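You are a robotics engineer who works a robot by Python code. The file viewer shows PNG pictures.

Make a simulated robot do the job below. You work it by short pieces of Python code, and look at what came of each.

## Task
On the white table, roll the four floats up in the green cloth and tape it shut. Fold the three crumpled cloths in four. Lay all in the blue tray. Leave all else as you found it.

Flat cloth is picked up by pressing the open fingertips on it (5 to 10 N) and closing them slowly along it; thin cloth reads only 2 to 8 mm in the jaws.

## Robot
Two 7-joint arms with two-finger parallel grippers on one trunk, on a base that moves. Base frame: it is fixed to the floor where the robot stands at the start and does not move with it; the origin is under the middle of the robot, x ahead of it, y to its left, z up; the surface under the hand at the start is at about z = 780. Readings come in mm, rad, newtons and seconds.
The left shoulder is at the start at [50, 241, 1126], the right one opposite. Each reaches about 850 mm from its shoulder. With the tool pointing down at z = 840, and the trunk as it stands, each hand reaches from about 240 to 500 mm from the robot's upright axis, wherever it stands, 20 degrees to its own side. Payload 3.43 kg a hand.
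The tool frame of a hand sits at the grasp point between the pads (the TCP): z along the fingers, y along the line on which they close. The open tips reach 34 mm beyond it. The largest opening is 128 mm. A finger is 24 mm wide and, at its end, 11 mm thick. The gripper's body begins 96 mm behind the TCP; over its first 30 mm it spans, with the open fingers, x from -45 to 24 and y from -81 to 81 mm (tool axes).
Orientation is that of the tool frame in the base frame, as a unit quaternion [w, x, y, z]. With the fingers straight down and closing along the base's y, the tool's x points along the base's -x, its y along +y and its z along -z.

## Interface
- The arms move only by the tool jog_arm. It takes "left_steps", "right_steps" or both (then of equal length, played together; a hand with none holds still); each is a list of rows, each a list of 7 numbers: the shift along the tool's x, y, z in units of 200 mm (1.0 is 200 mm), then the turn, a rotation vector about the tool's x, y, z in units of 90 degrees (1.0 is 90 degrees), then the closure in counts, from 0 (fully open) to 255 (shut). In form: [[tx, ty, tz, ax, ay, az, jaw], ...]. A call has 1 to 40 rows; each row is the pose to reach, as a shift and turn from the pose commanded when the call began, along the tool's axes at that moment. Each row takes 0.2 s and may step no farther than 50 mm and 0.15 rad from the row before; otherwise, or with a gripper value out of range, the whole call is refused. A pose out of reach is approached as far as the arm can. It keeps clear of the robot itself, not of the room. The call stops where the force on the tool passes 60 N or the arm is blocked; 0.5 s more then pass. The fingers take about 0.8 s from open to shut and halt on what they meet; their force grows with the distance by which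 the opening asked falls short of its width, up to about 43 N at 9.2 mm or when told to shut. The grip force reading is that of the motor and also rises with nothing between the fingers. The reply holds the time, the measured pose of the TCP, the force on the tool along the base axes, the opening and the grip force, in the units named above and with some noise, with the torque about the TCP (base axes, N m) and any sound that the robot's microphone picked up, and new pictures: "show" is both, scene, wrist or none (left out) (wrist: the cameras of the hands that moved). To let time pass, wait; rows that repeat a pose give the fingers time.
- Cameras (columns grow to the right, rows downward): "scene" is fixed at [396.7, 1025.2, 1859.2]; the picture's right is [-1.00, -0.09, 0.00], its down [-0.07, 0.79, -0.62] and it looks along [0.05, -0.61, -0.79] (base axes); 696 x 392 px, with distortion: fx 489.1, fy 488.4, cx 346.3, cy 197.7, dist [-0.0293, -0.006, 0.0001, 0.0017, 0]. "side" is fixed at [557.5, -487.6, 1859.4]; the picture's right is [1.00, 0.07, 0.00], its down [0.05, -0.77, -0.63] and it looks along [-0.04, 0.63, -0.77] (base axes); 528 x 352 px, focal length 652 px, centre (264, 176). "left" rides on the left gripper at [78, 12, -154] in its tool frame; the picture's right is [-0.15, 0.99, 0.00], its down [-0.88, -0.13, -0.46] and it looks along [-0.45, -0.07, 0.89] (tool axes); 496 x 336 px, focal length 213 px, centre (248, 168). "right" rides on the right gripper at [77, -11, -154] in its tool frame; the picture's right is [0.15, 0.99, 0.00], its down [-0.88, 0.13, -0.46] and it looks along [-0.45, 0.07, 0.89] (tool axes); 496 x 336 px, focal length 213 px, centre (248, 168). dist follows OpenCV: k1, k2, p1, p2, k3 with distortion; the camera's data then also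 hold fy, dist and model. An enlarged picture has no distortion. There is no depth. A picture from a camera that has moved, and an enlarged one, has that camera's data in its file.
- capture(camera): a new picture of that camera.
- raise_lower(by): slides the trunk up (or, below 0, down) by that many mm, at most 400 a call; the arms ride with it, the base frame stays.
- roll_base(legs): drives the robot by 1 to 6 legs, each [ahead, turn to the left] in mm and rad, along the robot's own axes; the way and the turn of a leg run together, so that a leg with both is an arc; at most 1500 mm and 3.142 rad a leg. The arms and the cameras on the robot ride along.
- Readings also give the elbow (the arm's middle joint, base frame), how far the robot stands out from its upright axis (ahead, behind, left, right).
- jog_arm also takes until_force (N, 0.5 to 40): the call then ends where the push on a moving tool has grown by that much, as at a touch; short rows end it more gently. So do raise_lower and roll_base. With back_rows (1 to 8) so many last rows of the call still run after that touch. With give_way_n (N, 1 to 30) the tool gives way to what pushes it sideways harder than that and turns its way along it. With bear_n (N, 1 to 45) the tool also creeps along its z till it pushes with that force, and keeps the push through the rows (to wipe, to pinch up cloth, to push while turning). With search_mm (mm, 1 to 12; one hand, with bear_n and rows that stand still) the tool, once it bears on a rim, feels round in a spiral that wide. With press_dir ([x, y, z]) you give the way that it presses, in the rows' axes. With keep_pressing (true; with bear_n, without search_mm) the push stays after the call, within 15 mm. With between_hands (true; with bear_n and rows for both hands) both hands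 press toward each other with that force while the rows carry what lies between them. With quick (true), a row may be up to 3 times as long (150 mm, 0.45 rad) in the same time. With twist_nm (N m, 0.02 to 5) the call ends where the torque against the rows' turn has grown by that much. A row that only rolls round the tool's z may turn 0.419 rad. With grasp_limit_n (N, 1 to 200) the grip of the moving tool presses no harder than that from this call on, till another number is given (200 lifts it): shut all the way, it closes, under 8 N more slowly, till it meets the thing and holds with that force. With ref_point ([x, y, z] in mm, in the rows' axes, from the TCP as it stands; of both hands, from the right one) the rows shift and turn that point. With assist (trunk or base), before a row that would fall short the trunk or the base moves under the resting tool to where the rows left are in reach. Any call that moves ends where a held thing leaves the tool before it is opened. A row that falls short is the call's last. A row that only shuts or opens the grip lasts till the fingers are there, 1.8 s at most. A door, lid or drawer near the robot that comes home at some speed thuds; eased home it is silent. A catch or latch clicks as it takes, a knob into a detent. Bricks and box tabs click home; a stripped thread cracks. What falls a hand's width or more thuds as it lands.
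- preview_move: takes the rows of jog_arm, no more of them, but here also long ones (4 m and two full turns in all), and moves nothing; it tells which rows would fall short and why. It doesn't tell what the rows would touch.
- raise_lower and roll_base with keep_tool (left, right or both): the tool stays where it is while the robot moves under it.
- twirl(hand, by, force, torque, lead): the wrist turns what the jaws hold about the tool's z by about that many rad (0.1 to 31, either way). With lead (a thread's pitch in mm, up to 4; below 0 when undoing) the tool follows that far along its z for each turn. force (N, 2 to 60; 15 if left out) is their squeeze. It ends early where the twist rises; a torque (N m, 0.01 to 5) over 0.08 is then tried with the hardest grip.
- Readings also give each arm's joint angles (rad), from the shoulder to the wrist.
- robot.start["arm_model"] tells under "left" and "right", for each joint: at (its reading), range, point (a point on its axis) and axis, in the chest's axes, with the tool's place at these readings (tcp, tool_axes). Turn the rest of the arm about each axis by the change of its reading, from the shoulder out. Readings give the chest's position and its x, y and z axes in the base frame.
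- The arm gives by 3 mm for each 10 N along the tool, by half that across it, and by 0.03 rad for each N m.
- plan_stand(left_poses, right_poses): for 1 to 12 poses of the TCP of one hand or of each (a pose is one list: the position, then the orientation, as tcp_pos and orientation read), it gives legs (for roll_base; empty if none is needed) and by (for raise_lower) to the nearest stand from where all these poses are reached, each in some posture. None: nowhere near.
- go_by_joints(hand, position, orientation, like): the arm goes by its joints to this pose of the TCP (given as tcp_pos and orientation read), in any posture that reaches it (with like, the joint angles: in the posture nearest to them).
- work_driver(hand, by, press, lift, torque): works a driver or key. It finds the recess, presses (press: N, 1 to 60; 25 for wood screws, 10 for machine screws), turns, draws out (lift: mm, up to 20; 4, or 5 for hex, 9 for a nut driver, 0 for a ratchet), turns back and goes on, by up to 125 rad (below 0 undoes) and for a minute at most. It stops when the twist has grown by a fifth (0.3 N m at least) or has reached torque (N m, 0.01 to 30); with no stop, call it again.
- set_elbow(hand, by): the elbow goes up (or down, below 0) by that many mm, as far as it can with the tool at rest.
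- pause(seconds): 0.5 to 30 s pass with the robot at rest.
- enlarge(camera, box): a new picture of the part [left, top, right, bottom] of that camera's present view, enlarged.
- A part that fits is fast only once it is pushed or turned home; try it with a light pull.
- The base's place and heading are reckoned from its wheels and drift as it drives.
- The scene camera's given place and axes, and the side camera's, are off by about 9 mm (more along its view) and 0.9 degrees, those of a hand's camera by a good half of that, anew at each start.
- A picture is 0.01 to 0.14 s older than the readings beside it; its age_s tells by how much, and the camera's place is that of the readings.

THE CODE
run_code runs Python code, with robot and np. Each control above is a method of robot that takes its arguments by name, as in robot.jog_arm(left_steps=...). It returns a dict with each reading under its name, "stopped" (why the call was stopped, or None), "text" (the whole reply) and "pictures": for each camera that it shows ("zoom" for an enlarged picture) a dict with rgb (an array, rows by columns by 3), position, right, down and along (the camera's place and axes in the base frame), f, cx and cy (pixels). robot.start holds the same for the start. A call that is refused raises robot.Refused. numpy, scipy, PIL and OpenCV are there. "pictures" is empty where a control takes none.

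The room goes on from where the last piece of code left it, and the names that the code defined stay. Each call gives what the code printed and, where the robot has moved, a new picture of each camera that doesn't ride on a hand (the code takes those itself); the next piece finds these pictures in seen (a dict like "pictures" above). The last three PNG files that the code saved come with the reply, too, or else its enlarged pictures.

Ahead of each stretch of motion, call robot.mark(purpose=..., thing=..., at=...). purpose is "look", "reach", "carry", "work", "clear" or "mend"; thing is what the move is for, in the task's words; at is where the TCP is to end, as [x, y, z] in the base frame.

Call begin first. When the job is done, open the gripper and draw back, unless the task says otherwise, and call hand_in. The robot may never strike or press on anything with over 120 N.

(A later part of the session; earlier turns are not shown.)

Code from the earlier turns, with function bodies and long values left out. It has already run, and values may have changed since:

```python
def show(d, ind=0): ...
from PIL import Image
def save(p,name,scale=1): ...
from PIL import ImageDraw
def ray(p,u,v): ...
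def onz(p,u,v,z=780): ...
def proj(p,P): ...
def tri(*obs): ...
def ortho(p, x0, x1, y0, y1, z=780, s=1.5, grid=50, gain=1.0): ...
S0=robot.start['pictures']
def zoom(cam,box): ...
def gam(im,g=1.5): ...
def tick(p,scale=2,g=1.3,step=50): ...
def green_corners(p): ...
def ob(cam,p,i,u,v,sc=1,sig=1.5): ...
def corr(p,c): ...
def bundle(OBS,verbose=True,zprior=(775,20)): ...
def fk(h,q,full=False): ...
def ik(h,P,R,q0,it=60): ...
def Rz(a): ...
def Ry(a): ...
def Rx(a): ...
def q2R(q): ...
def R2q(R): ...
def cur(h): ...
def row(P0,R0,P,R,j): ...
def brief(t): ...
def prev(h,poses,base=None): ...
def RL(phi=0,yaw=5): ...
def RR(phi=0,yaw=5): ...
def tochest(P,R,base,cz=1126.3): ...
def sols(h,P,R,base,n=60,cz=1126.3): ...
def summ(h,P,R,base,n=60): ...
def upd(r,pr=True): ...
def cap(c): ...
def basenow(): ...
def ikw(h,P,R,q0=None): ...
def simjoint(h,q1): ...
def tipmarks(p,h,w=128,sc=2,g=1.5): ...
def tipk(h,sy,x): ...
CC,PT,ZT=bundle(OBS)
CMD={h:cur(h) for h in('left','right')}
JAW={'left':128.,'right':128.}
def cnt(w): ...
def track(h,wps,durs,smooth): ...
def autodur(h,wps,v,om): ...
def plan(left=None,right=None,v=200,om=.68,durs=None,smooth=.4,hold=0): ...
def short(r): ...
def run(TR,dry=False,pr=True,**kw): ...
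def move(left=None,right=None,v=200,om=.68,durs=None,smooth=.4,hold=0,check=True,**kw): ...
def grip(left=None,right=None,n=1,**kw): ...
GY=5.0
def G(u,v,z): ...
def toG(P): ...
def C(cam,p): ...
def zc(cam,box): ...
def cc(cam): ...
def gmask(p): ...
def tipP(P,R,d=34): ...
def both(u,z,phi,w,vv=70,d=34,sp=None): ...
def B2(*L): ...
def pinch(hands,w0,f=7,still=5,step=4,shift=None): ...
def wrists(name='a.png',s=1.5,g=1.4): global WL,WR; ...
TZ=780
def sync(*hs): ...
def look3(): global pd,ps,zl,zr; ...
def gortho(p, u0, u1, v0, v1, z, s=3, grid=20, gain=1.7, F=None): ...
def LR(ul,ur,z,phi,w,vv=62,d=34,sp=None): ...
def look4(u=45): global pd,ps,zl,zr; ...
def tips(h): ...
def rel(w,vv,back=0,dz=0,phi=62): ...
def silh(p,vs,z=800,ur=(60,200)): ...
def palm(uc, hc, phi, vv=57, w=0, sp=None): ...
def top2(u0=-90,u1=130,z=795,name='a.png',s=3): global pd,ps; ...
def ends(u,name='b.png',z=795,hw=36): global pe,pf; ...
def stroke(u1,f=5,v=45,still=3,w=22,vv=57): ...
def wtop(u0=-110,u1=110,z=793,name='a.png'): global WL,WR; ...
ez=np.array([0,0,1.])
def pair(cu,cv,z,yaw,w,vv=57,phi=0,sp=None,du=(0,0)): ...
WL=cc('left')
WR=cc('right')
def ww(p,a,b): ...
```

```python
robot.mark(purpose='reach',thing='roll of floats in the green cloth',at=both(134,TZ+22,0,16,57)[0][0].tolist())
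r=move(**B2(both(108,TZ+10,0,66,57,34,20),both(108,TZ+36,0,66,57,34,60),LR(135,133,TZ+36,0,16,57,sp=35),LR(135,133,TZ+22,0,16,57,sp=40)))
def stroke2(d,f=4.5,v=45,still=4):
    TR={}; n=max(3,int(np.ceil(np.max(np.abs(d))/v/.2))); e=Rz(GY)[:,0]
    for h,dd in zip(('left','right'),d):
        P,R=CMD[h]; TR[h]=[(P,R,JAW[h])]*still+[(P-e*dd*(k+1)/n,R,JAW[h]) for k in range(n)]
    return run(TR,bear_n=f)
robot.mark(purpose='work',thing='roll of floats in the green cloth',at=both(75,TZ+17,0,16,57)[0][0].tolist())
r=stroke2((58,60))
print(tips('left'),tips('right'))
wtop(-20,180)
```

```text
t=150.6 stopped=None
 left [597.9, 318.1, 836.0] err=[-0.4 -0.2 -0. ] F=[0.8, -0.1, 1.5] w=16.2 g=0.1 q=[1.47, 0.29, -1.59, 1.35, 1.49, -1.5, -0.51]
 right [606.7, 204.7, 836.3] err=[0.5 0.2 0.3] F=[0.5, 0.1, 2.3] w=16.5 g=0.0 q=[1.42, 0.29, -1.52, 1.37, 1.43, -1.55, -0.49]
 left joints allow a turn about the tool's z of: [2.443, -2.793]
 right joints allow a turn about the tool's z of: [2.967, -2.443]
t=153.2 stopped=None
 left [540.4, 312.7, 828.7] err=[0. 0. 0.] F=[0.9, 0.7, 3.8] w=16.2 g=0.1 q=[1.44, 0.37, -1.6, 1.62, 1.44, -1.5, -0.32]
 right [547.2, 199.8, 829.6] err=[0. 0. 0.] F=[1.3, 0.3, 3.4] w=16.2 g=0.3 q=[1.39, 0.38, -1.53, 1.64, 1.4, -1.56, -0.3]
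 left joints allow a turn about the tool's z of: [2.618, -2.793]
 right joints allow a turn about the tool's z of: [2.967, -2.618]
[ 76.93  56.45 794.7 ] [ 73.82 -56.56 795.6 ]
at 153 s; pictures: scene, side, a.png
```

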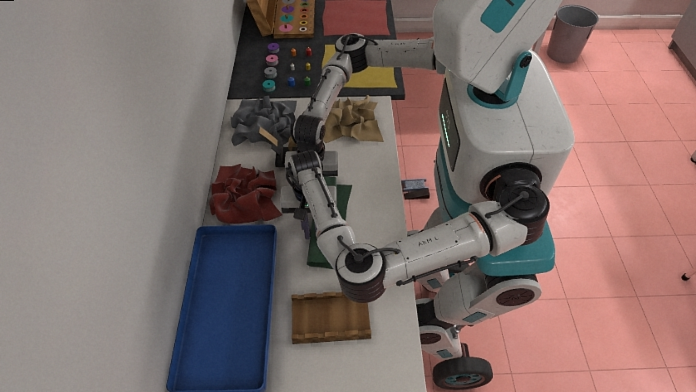

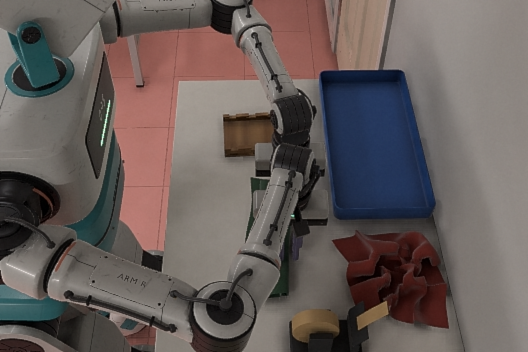

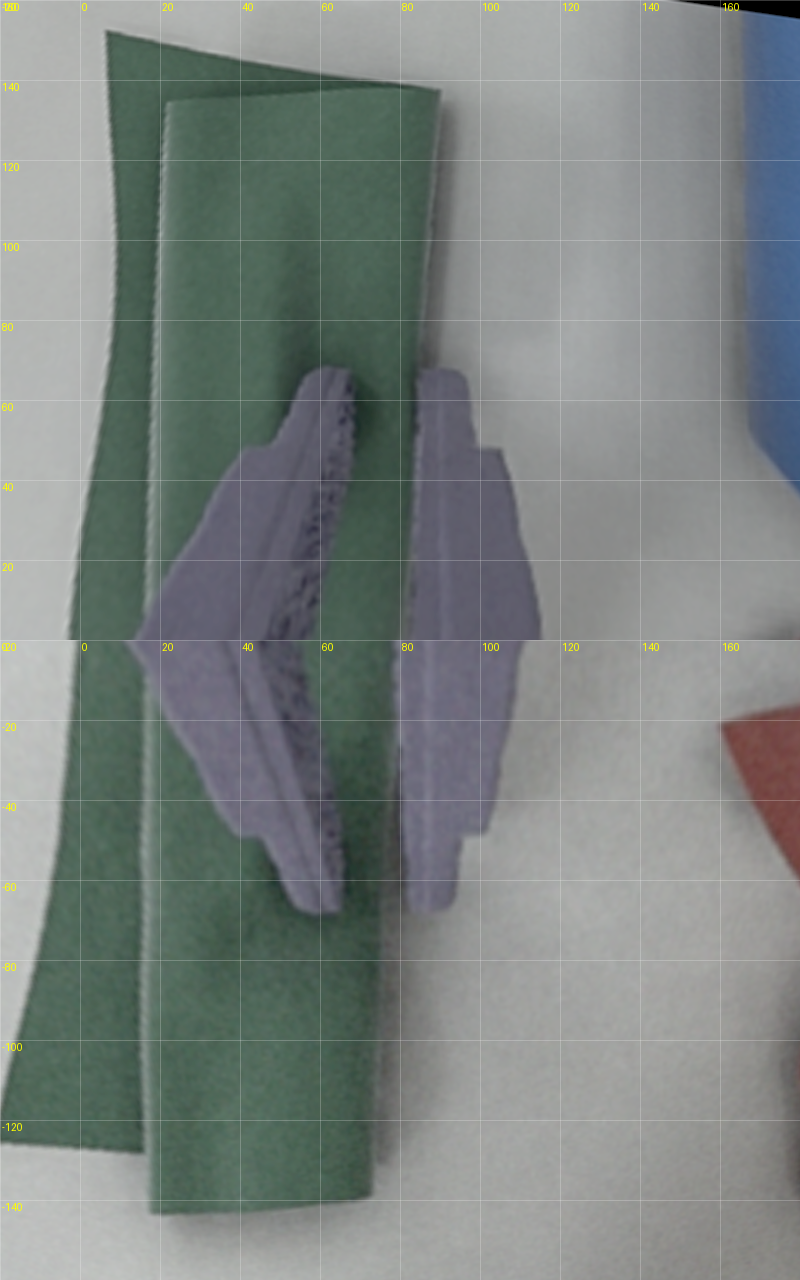

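```python
robot.mark(purpose='work',thing='roll of floats in the green cloth',at=both(35,TZ+17,0,0,57)[0][0].tolist())
r=move(**B2(LR(77,74,TZ+27,0,16,57),LR(75,68,TZ+27,0,0,57),LR(73,65,TZ+22.5,0,0,57)),durs=[.4,.6,.4],smooth=.2,pr=False)
r=stroke2((34,34),f=4.5,v=40)
print(tips('left'),tips('right'))
wtop(-70,130)
```

```text
t=157.4 stopped=None
 left [501.9, 310.4, 828.8] err=[0. 0. 0.] F=[0.7, -1.1, 2.0] w=0.0 g=33.1 q=[1.43, 0.42, -1.6, 1.78, 1.42, -1.52, -0.21]
 right [503.8, 195.7, 829.6] err=[0. 0. 0.] F=[1.2, 0.6, 3.8] w=0.0 g=33.6 q=[1.36, 0.42, -1.53, 1.82, 1.38, -1.57, -0.16]
 left joints allow a turn about the tool's z of: [2.618, -2.793]
 right joints allow a turn about the tool's z of: [2.967, -2.443]
[ 38.38  57.51 794.8 ] [ 30.33 -56.77 795.6 ]
at 157 s; pictures: scene, side, a.png
```

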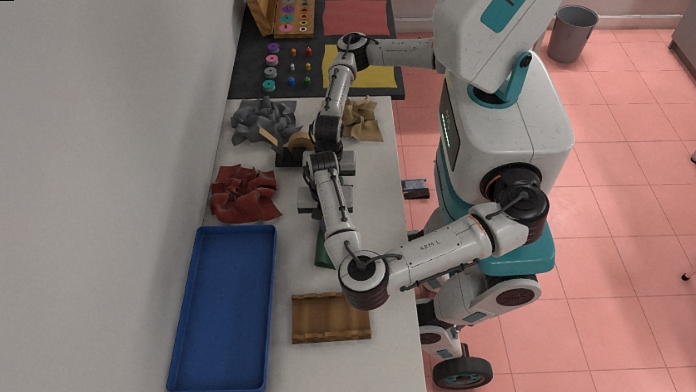

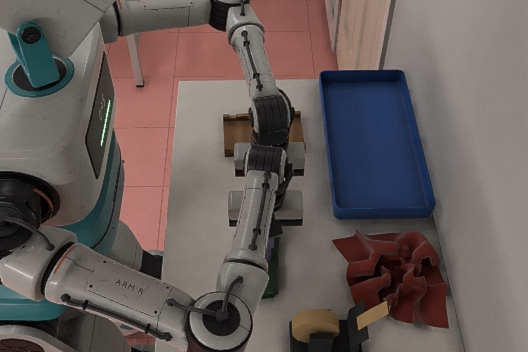

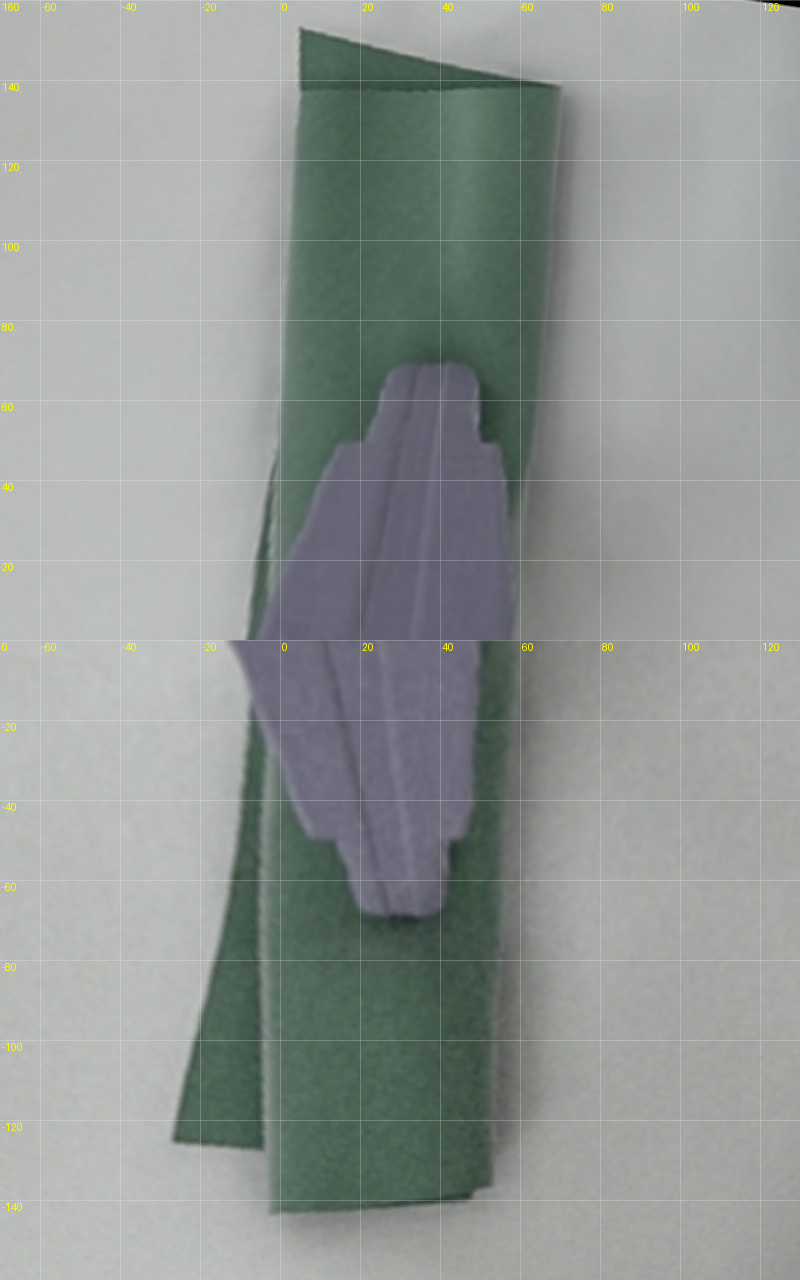

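```python
r=stroke2((62,58),f=4.5,v=40,still=0)
print(tips('left'),tips('right'))
wtop(-100,100)
```

```text
t=159.5 stopped=None
 left [440.5, 304.8, 828.2] err=[0. 0. 0.] F=[2.2, 1.7, 5.0] w=0.0 g=32.9 q=[1.4, 0.45, -1.61, 2.01, 1.39, -1.54, -0.01]
 right [446.4, 190.6, 829.6] err=[0. 0. 0.] F=[0.6, 0.2, 5.7] w=0.0 g=33.5 q=[1.34, 0.44, -1.54, 2.03, 1.35, -1.6, 0.02]
 left joints allow a turn about the tool's z of: [2.618, -2.793]
 right joints allow a turn about the tool's z of: [2.967, -2.443]
[-23.32  57.34 794.2 ] [-27.35 -56.8  795.6 ]
at 160 s; pictures: scene, side, a.png
```

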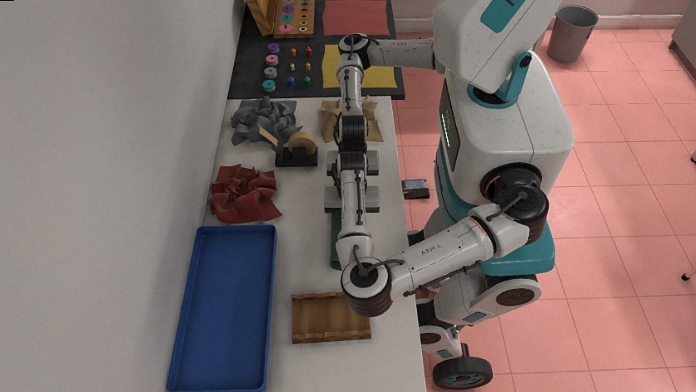

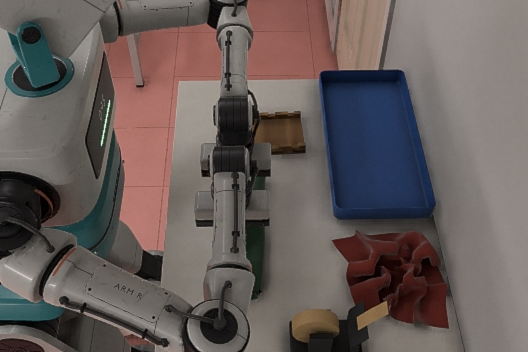

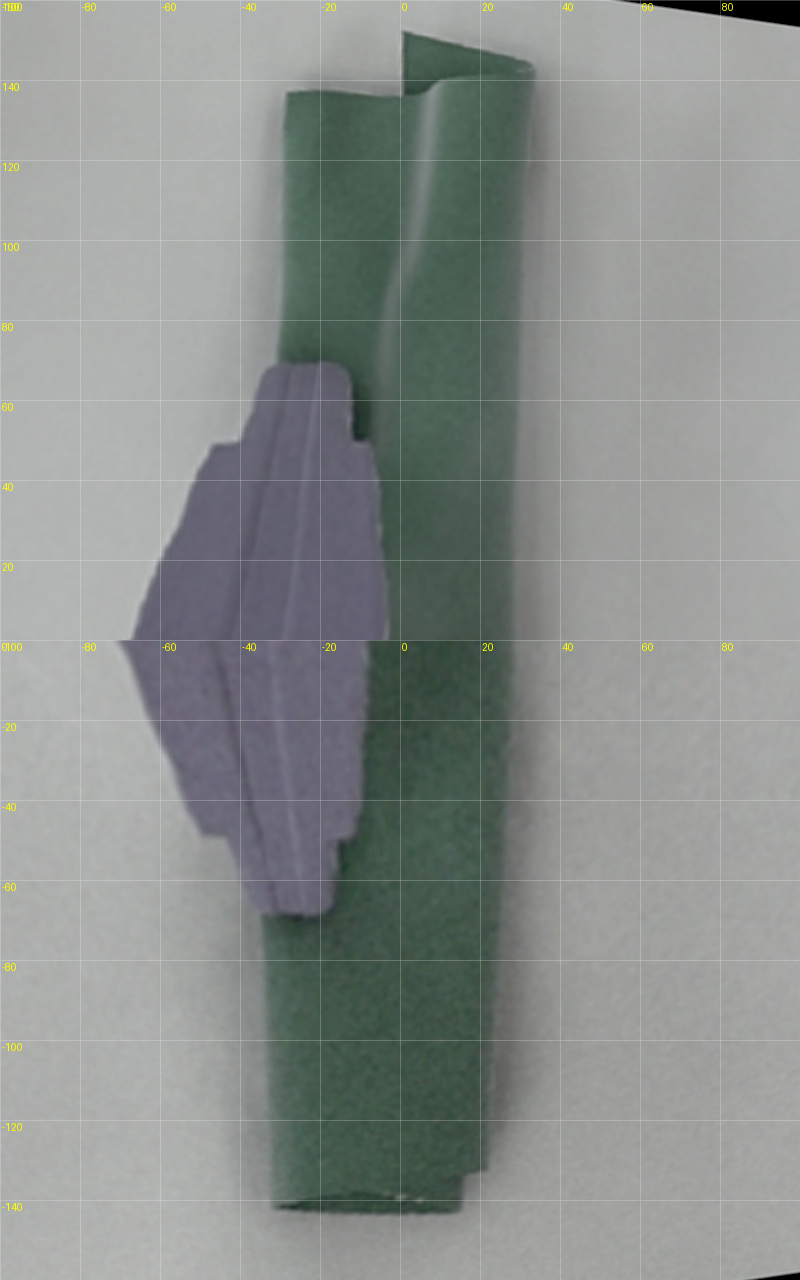

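```python
robot.mark(purpose='work',thing='roll of floats in the green cloth',at=both(-65,TZ+16,0,0,57)[0][0].tolist())
r=move(**B2(LR(-22,-26,TZ+33,0,0,57,sp=50),LR(19,14,TZ+35,0,0,57,sp=90),LR(20,14,TZ+22,0,0,57,sp=40)),smooth=.2,pr=False)
r=stroke2((84,84),f=4.5,v=40)
print(tips('left'),tips('right'))
wtop(-130,70)
```

```text
t=164.8 stopped=None
 left [399.9, 300.5, 828.5] err=[0. 0. 0.] F=[1.0, 1.5, 5.3] w=0.0 g=33.6 q=[1.37, 0.45, -1.6, 2.14, 1.36, -1.57, 0.12]
 right [403.9, 187.2, 829.5] err=[0. 0. 0.] F=[1.9, 1.7, 5.6] w=0.0 g=33.1 q=[1.31, 0.44, -1.54, 2.17, 1.32, -1.63, 0.15]
 left joints allow a turn about the tool's z of: [2.618, -2.793]
 right joints allow a turn about the tool's z of: [2.967, -2.443]
[-64.14  56.59 794.5 ] [-69.98 -56.48 795.5 ]
at 165 s; pictures: scene, side, a.png
```

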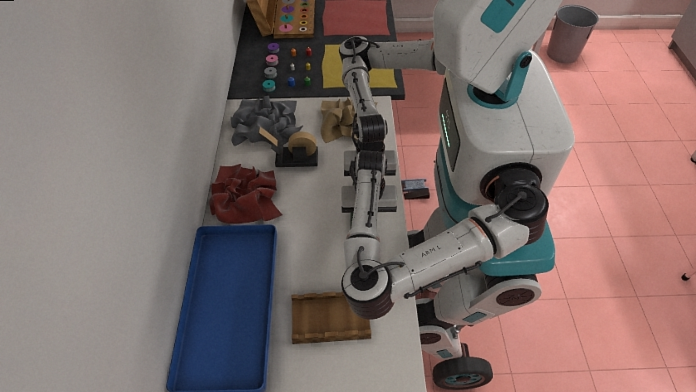

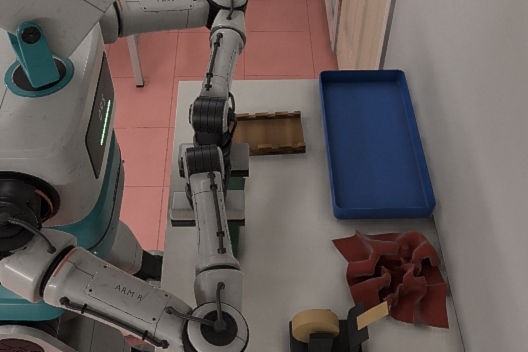

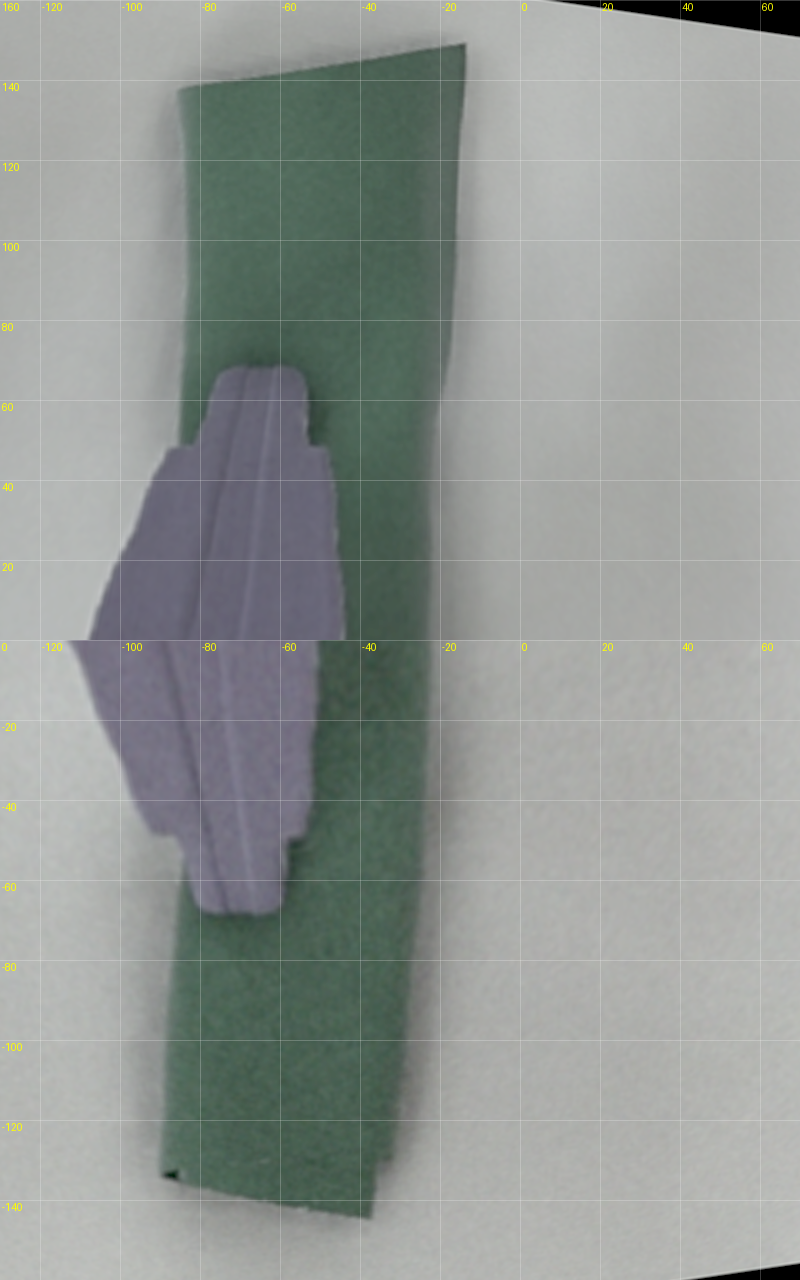

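```python
print(run(plan(**B2(LR(-105,-110,TZ+16,0,0,57))),dry=True))
robot.mark(purpose='work',thing='roll of floats in the green cloth',at=both(-88,TZ+16,0,0,57)[0][0].tolist())
r=move(**B2(LR(-63,-69,TZ+33,0,0,57,sp=50),LR(-33,-37,TZ+35,0,0,57,sp=90),LR(-32,-37,TZ+22,0,0,57,sp=40)),smooth=.2,pr=False)
r=stroke2((52,54),f=4.5,v=40)
print(tips('left'),tips('right'))
wtop(-160,40)
```

```text
every row is in reach
t=169.3 stopped=None
 left [380.3, 299.1, 828.8] err=[0. 0. 0.] F=[0.7, 1.0, 4.5] w=0.0 g=33.2 q=[1.35, 0.45, -1.6, 2.21, 1.34, -1.59, 0.18]
 right [382.6, 185.2, 829.6] err=[0. 0. 0.] F=[1.5, 1.8, 5.5] w=0.0 g=32.9 q=[1.29, 0.42, -1.54, 2.22, 1.31, -1.66, 0.23]
 left joints allow a turn about the tool's z of: [2.618, -2.793]
 right joints allow a turn about the tool's z of: [2.793, -2.443]
[-83.8   56.81 794.8 ] [-91.39 -56.91 795.6 ]
at 169 s; pictures: scene, side, a.png
```

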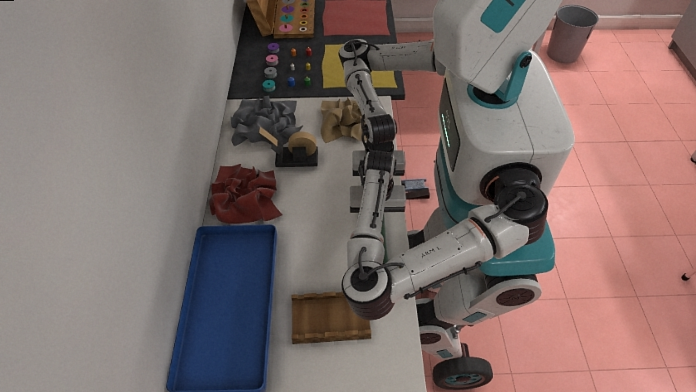

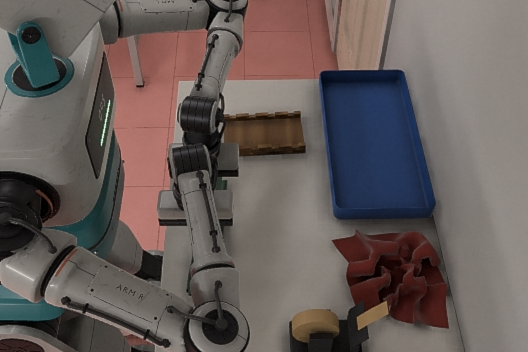

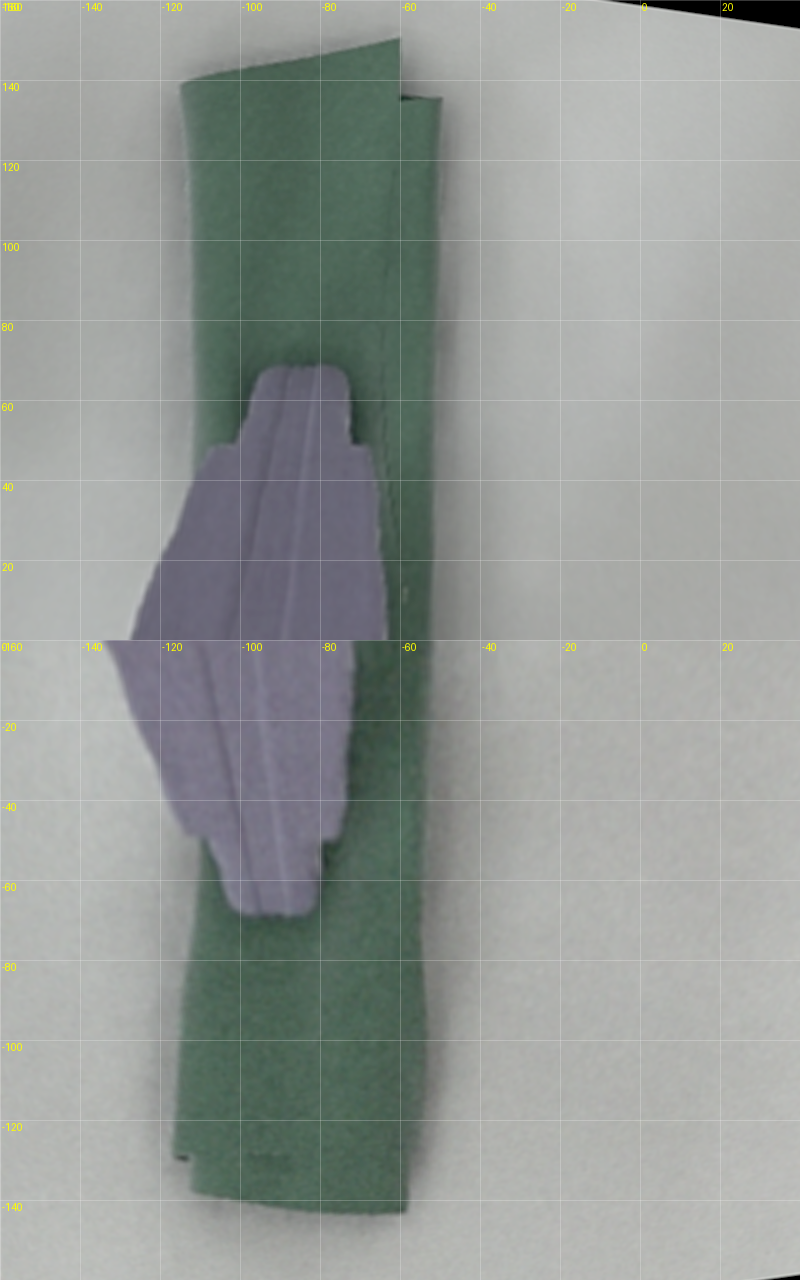

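```python
t=run(plan(**B2(LR(-124,-127,TZ+15,0,0,57))),dry=True); print(t)
assert 'short' not in t
robot.mark(purpose='work',thing='roll of floats in the green cloth',at=both(-123,TZ+16,0,0,57)[0][0].tolist())
r=stroke2((39,34),f=4.5,v=35,still=0)
print(tips('left'),tips('right'))
wtop(-180,20)
```

```text
every row is in reach
t=170.9 stopped=None
 left [341.0, 295.8, 828.8] err=[0. 0. 0.] F=[1.1, 0.2, 3.2] w=0.0 g=33.3 q=[1.33, 0.42, -1.62, 2.32, 1.31, -1.61, 0.32]
 right [349.0, 181.7, 829.2] err=[0. 0. 0.] F=[2.3, 0.4, 3.4] w=0.0 g=33.5 q=[1.27, 0.4, -1.56, 2.32, 1.29, -1.68, 0.35]
 left joints allow a turn about the tool's z of: [2.618, -2.793]
 right joints allow a turn about the tool's z of: [2.793, -2.618]
[-123.23   56.95  794.8 ] [-125.21  -57.51  795.2 ]
at 171 s; pictures: scene, side, a.png
```

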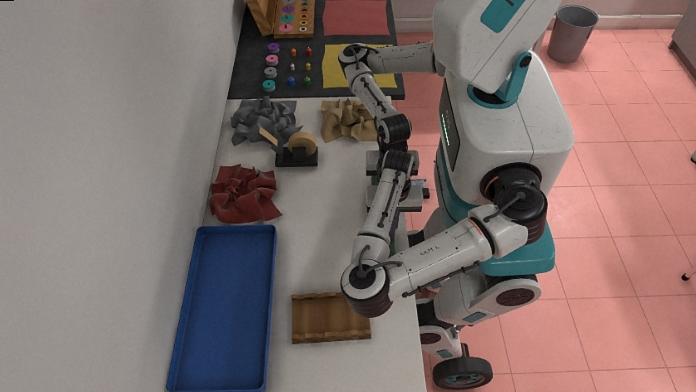

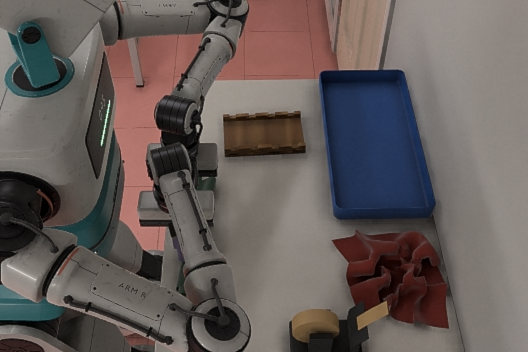

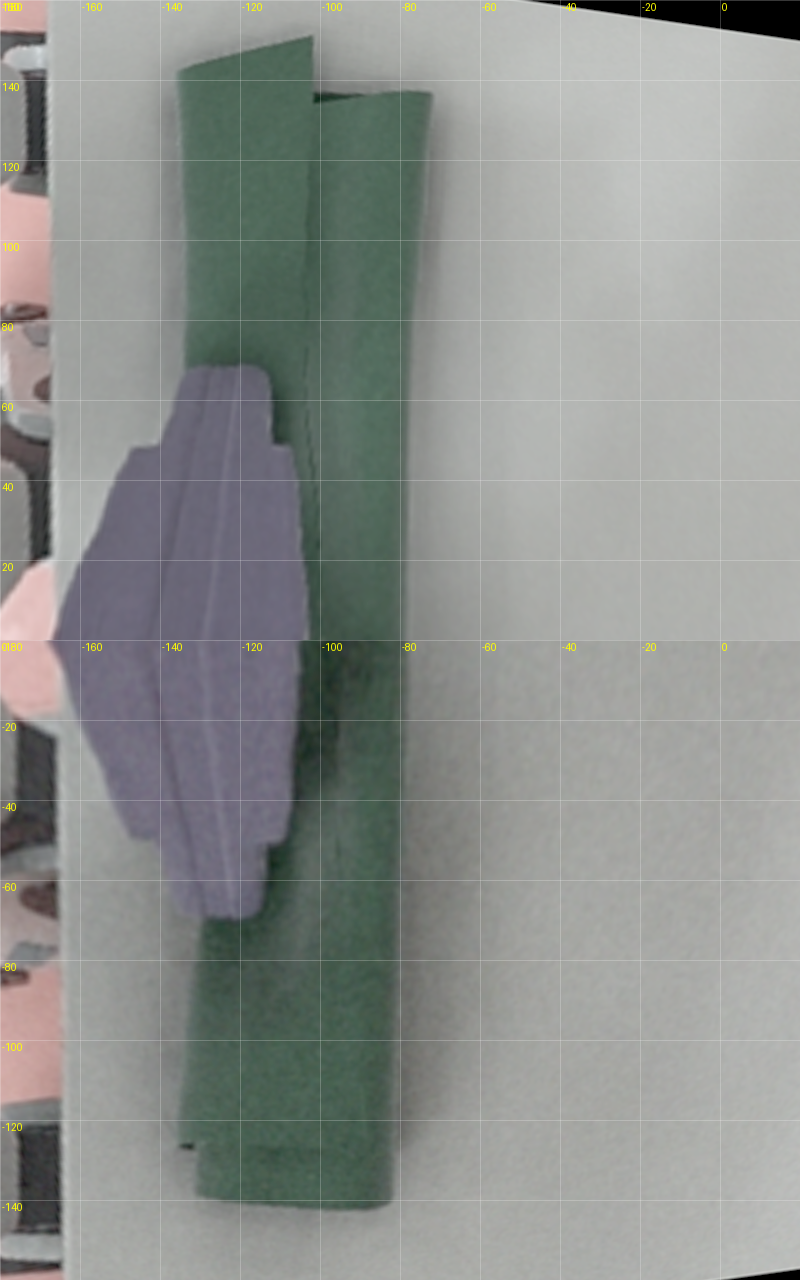

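```python
TE=(PT['t0']+PT['t1'])/2; TS=(PT['t2']+PT['t3'])/2; td=(TE-TS)/np.linalg.norm(TE-TS); print(TE,TS,td,np.linalg.norm(TE-TS))
TY=np.degrees(np.arctan2(td[1],td[0])); print(TY)
Rt=RR(-8,5.5); grabp=TE-td*15
appr=tipP(grabp-Rt[:,2]*40,Rt)
# preview of the later laying pose with the left hand pressing
for ph in(-50,-60):
  for yw in (0,45,80):
    TR=plan(left=[(tipP(G(-110,80,TZ+70),RL(0,GY)),None,0),(tipP(G(-110,80,TZ+70),RL(0,GY)),RL(0,GY+yw),0),(tipP(G(-118,0,TZ+17),RL(0,GY)),RL(0,GY+yw),0)],right=[(appr,Rt,0),(tipP(G(-20,-30,TZ+120),RR(ph,GY)),RR(ph,GY),0),(tipP(G(-80,0,TZ+29),RR(ph,GY)),RR(ph,GY),0)])
    print(ph,yw,run(TR,dry=True))
```

```text
[715.84  41.93 901.21] [672.89  37.77 846.02] [0.61 0.06 0.79] 70.06100943931494
5.541001865764981
-50 0 every row is in reach
-50 45 every row is in reach
-50 80 every row is in reach
-60 0 every row is in reach
-60 45 every row is in reach
-60 80 every row is in reach
at 171 s; pictures: scene, side
```

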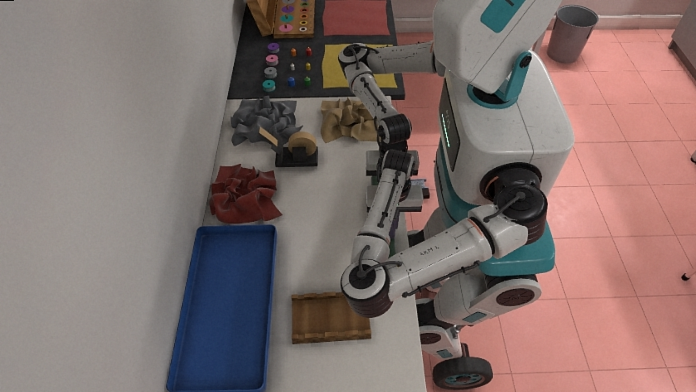

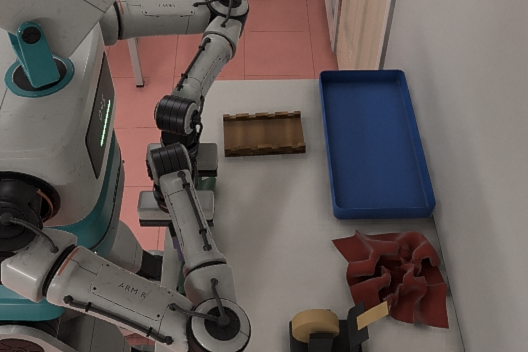

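```python
robot.mark(purpose='reach',thing='tape',at=appr.tolist())
P,R=CMD['right']
r=move(right=[(P+ez*40,None,0,90),(np.array([560,110,965.]),RR(-3,5.5),30,220),(appr+ez*6,Rt,32,200),(appr,Rt,32,60)])
zr=zc('right',[170,80,330,230]); pd=zc('side',[335,280,425,340]); ps=zc('scene',[235,105,315,160])
def mk(p,pts,s,g=1.5):
    im=Image.fromarray(tick(p,s,g)); d=ImageDraw.Draw(im)
    for X in pts:
        u,v=proj(p,X)*s; d.ellipse([u-3,v-3,u+3,v+3],outline='cyan')
    return np.array(im)
tp=[PT[k] for k in('t0','t1','t2','t3')]
save(mk(zr,tp,2),'a.png'); save(np.concatenate([mk(pd,tp,1.5),mk(ps,tp,528/ps['rgb'].shape[0])],1),'b.png')
```

```text
t=174.8 stopped=None
 left [341.2, 295.7, 828.8] err=[ 0.2 -0.1  0. ] F=[0.6, 0.6, 3.4] w=0.0 g=33.5 q=[1.33, 0.42, -1.62, 2.32, 1.32, -1.61, 0.32]
 right [717.2, 43.1, 960.6] err=[ 0.3  1.1 -2.1] F=[-0.8, 0.8, 0.8] w=31.5 g=0.1 q=[1.65, 0.3, -1.46, 0.65, 1.57, -1.84, -1.21]
 right joints allow a turn about the tool's z of: [4.189, -1.745]
at 175 s; pictures: scene, side, a.png, b.png
```

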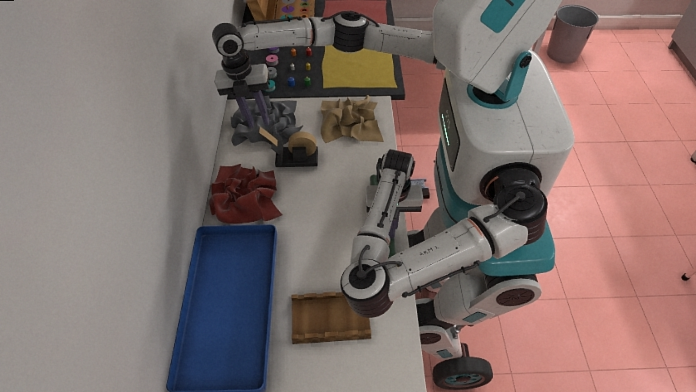

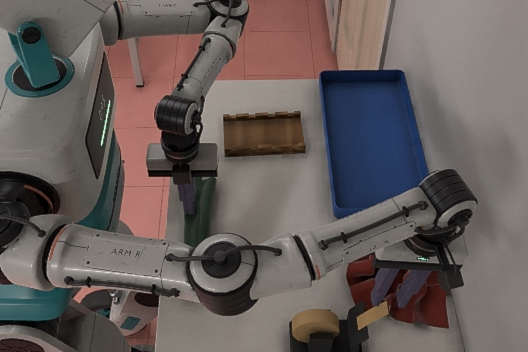

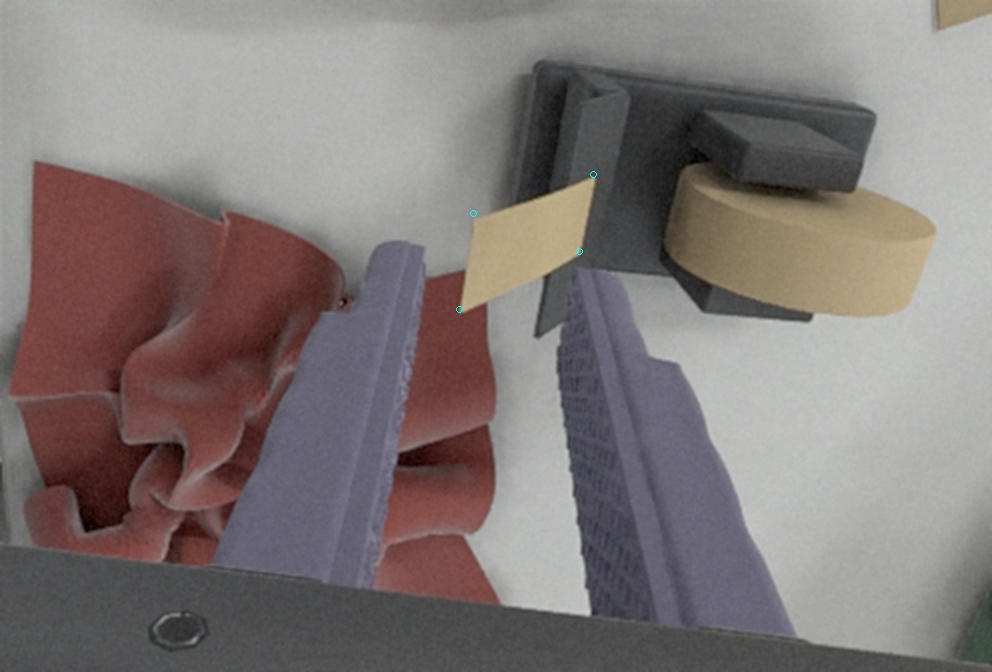

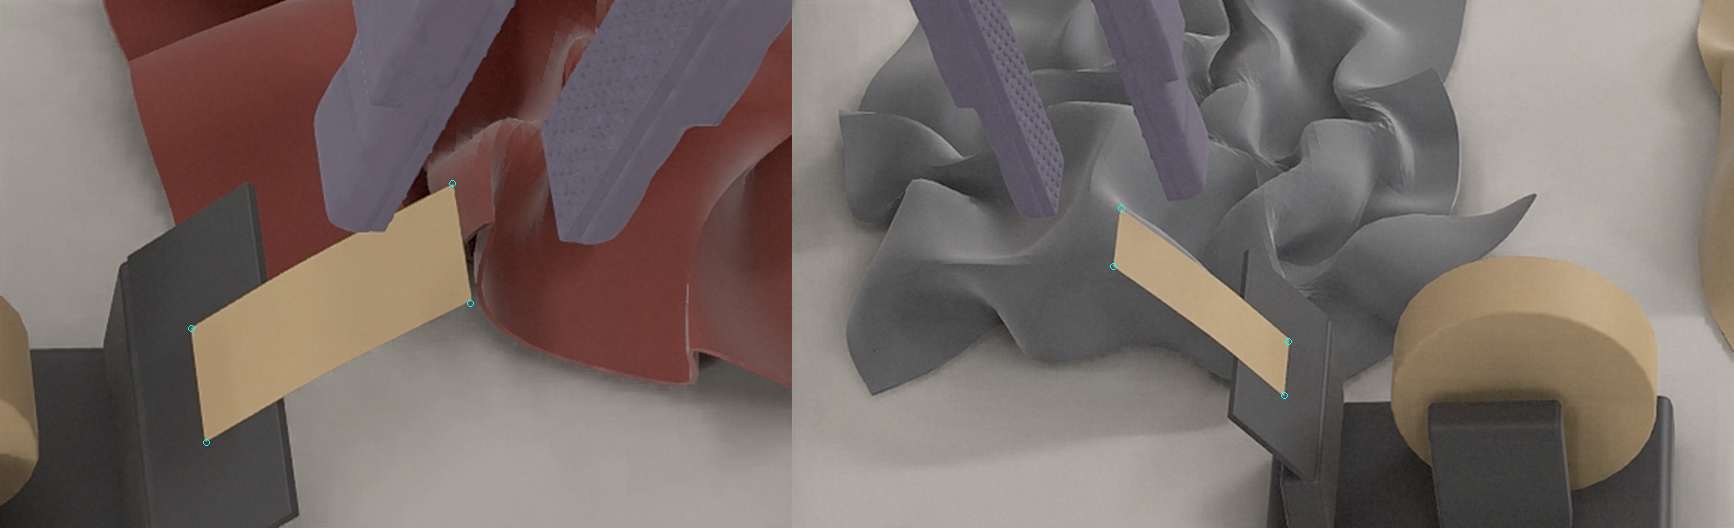

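```python
sync('right')
grabp=TE-td*17
robot.mark(purpose='reach',thing='tape',at=tipP(grabp,Rt).tolist())
r=move(right=[(tipP(grabp,Rt),Rt,32,60)],pr=False)
r=grip(right=0,grasp_limit_n=200)
def tapeview():
    global zr,pd,ps
    zr=zc('right',[170,80,330,230]); T=cur('right')[0]+cur('right')[1][:,2]*50
    a=proj(C('side',S0['side']),T); b=proj(C('scene',S0['scene']),T); a[1]=min(a[1],322)
    pd=zc('side',[a[0]-45,a[1]-30,a[0]+45,a[1]+30]); ps=zc('scene',[b[0]-45,b[1]-26,b[0]+45,b[1]+26])
    save(tick(zr,1.7),'a.png'); save(np.concatenate([tick(pd,1.5),tick(ps,528/ps['rgb'].shape[0])],1),'b.png')
tapeview()
```

```text
t=177.3 stopped=None
 left [341.2, 295.7, 828.8] err=[ 0.2 -0.1  0. ] F=[0.5, 0.4, 3.4] w=0.0 g=33.3 q=[1.33, 0.42, -1.62, 2.32, 1.32, -1.61, 0.32]
 right [710.7, 41.1, 921.8] err=[ 0.6 -0.3  0.3] F=[0.2, 1.2, 0.6] w=1.5 g=42.8 q=[1.58, 0.35, -1.46, 0.76, 1.55, -1.79, -1.15]
 left_mean force: [0.58, 0.45, 3.39]
 right_mean force: [0.19, 1.15, 0.51]
 right joints allow a turn about the tool's z of: [4.014, -1.745]
at 177 s; pictures: scene, side, a.png, b.png
```

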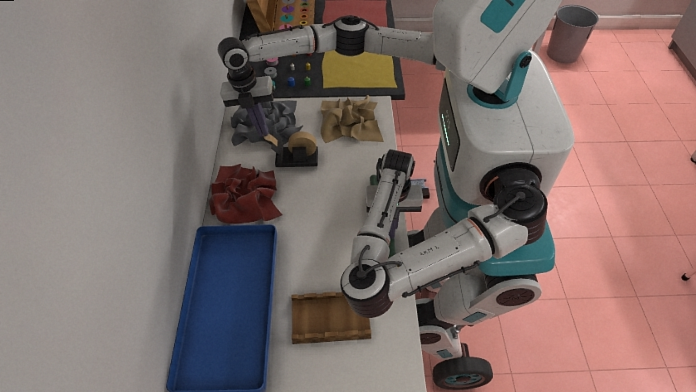

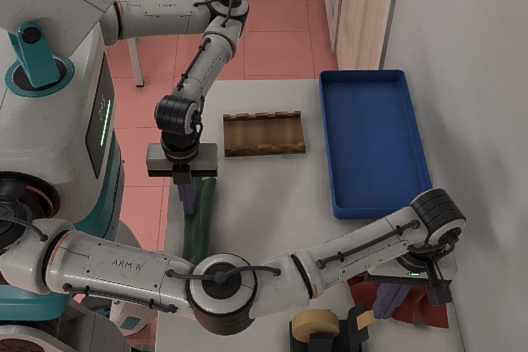

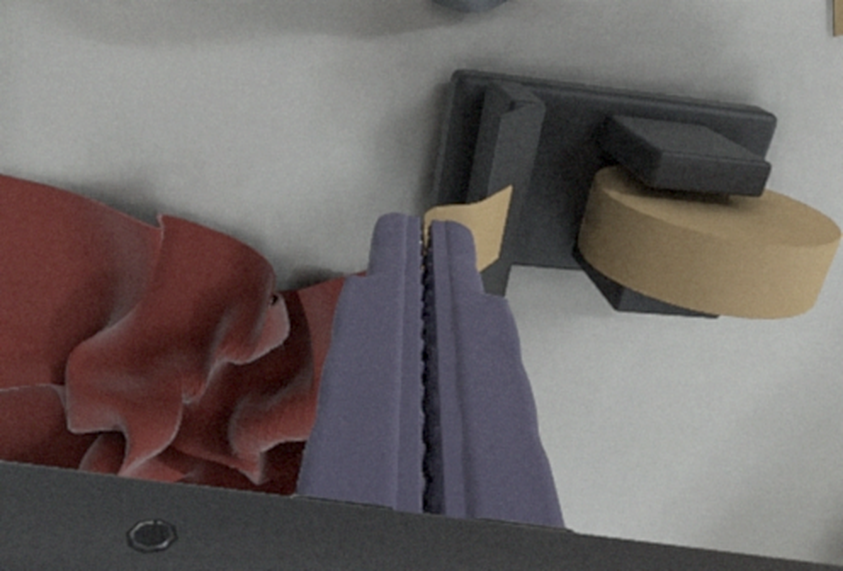

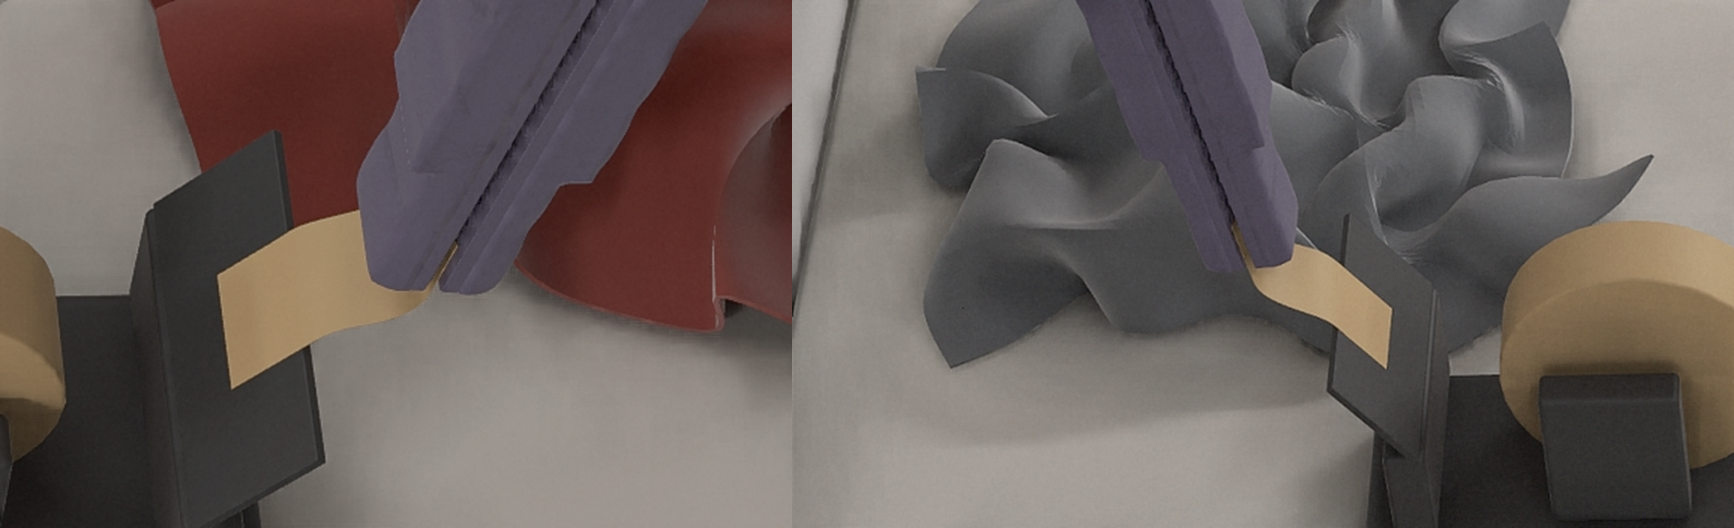

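```python
def tw(x,z,ph): 
    R=RR(ph,5.5); return (tipP([x,41+(x-705.5)*.096,z],R),R,0)
robot.mark(purpose='work',thing='tape',at=tw(648,932,0)[0].tolist())
r=move(right=[tw(691,895,-5),tw(673,899,-2),tw(657,906,0),tw(648,932,0)],v=35,until_force=12)
tapeview()
```

```text
t=181.4 stopped=None
 left [341.2, 295.7, 828.8] err=[ 0.2 -0.1  0. ] F=[0.5, 0.4, 3.6] w=0.0 g=32.8 q=[1.34, 0.42, -1.62, 2.32, 1.32, -1.61, 0.32]
 right [648.3, 35.4, 966.7] err=[ 0.3 -0.1  0.7] F=[0.2, 0.0, 0.2] w=1.5 g=43.7 q=[1.63, 0.66, -1.42, 1.4, 1.59, -1.77, -0.81]
 right joints allow a turn about the tool's z of: [3.84, -2.094]
at 181 s; pictures: scene, side, a.png, b.png
```

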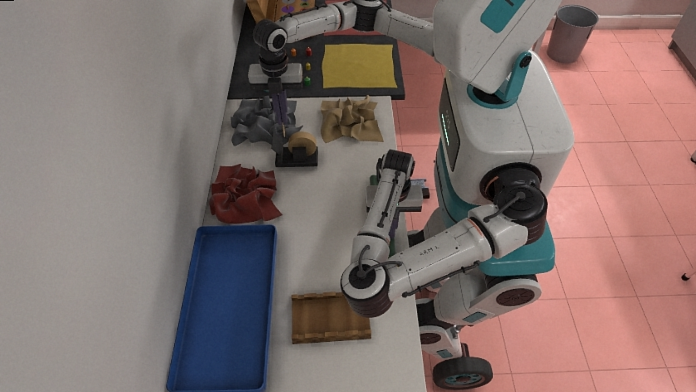

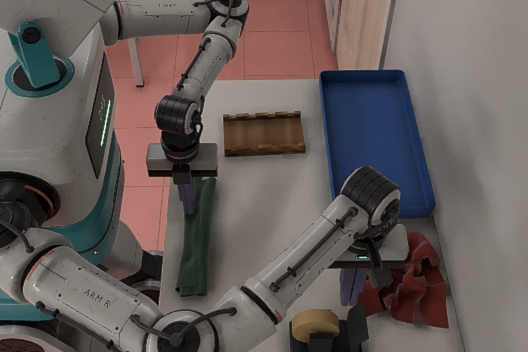

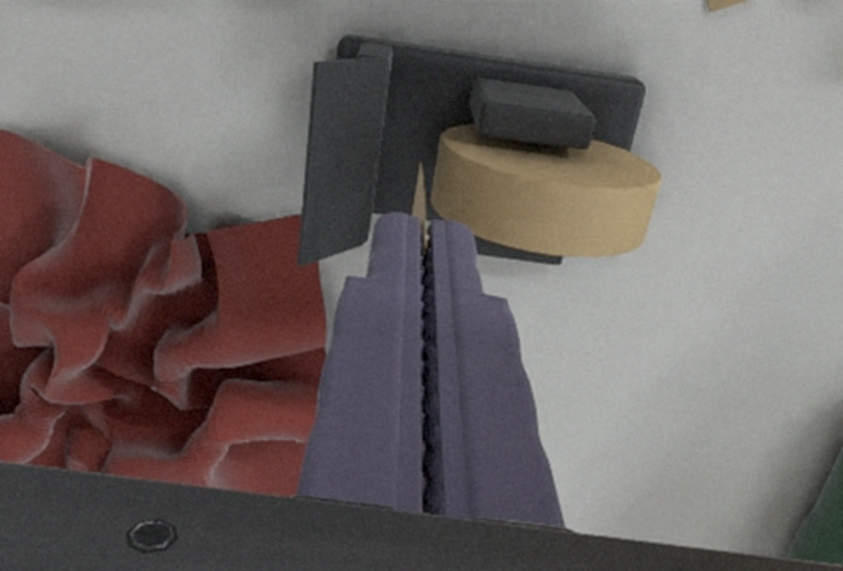

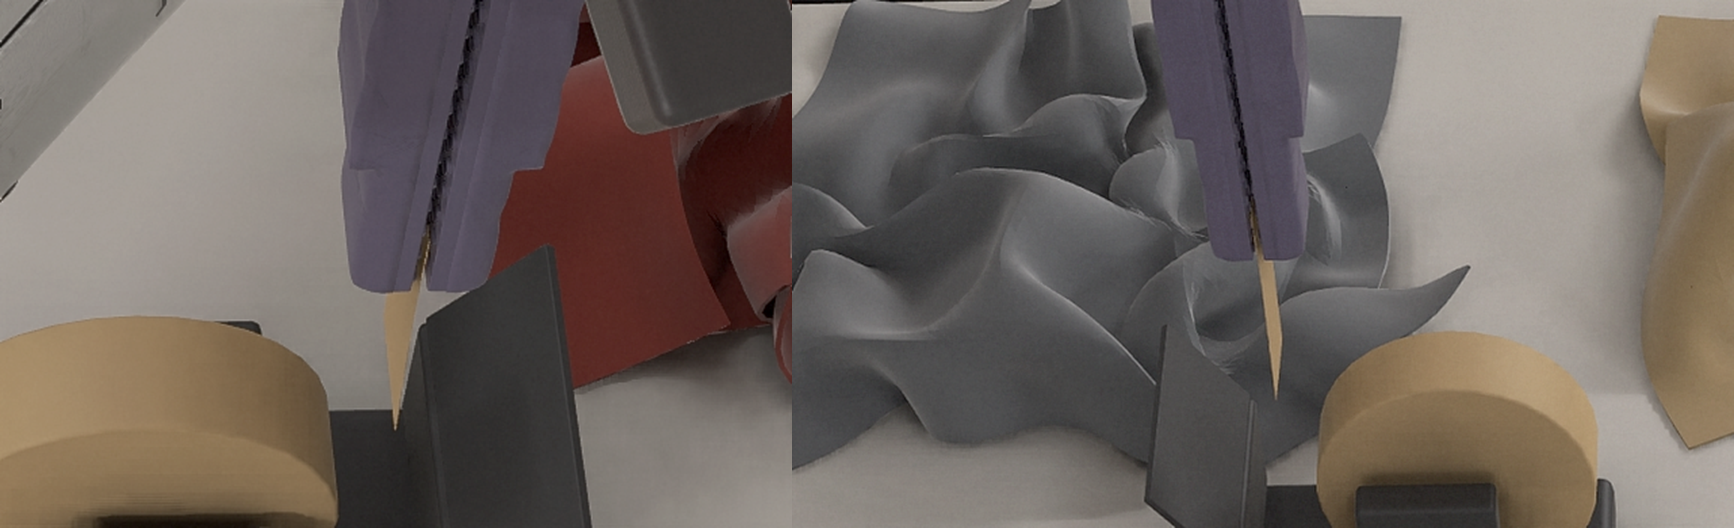

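```python
pd=zc('side',[150,205,270,305]); zl=zc('left',[170,120,330,240])
save(tick(pd,2.2,1.9),'a.png'); save(tick(zl,2,1.9),'b.png'); save(gortho(pd,-170,-40,-160,60,797,4),'c.png')
P,R=cur('right'); ps=zc('scene',[250,100,330,160])
```

```text
at 181 s; pictures: a.png, b.png, c.png
```

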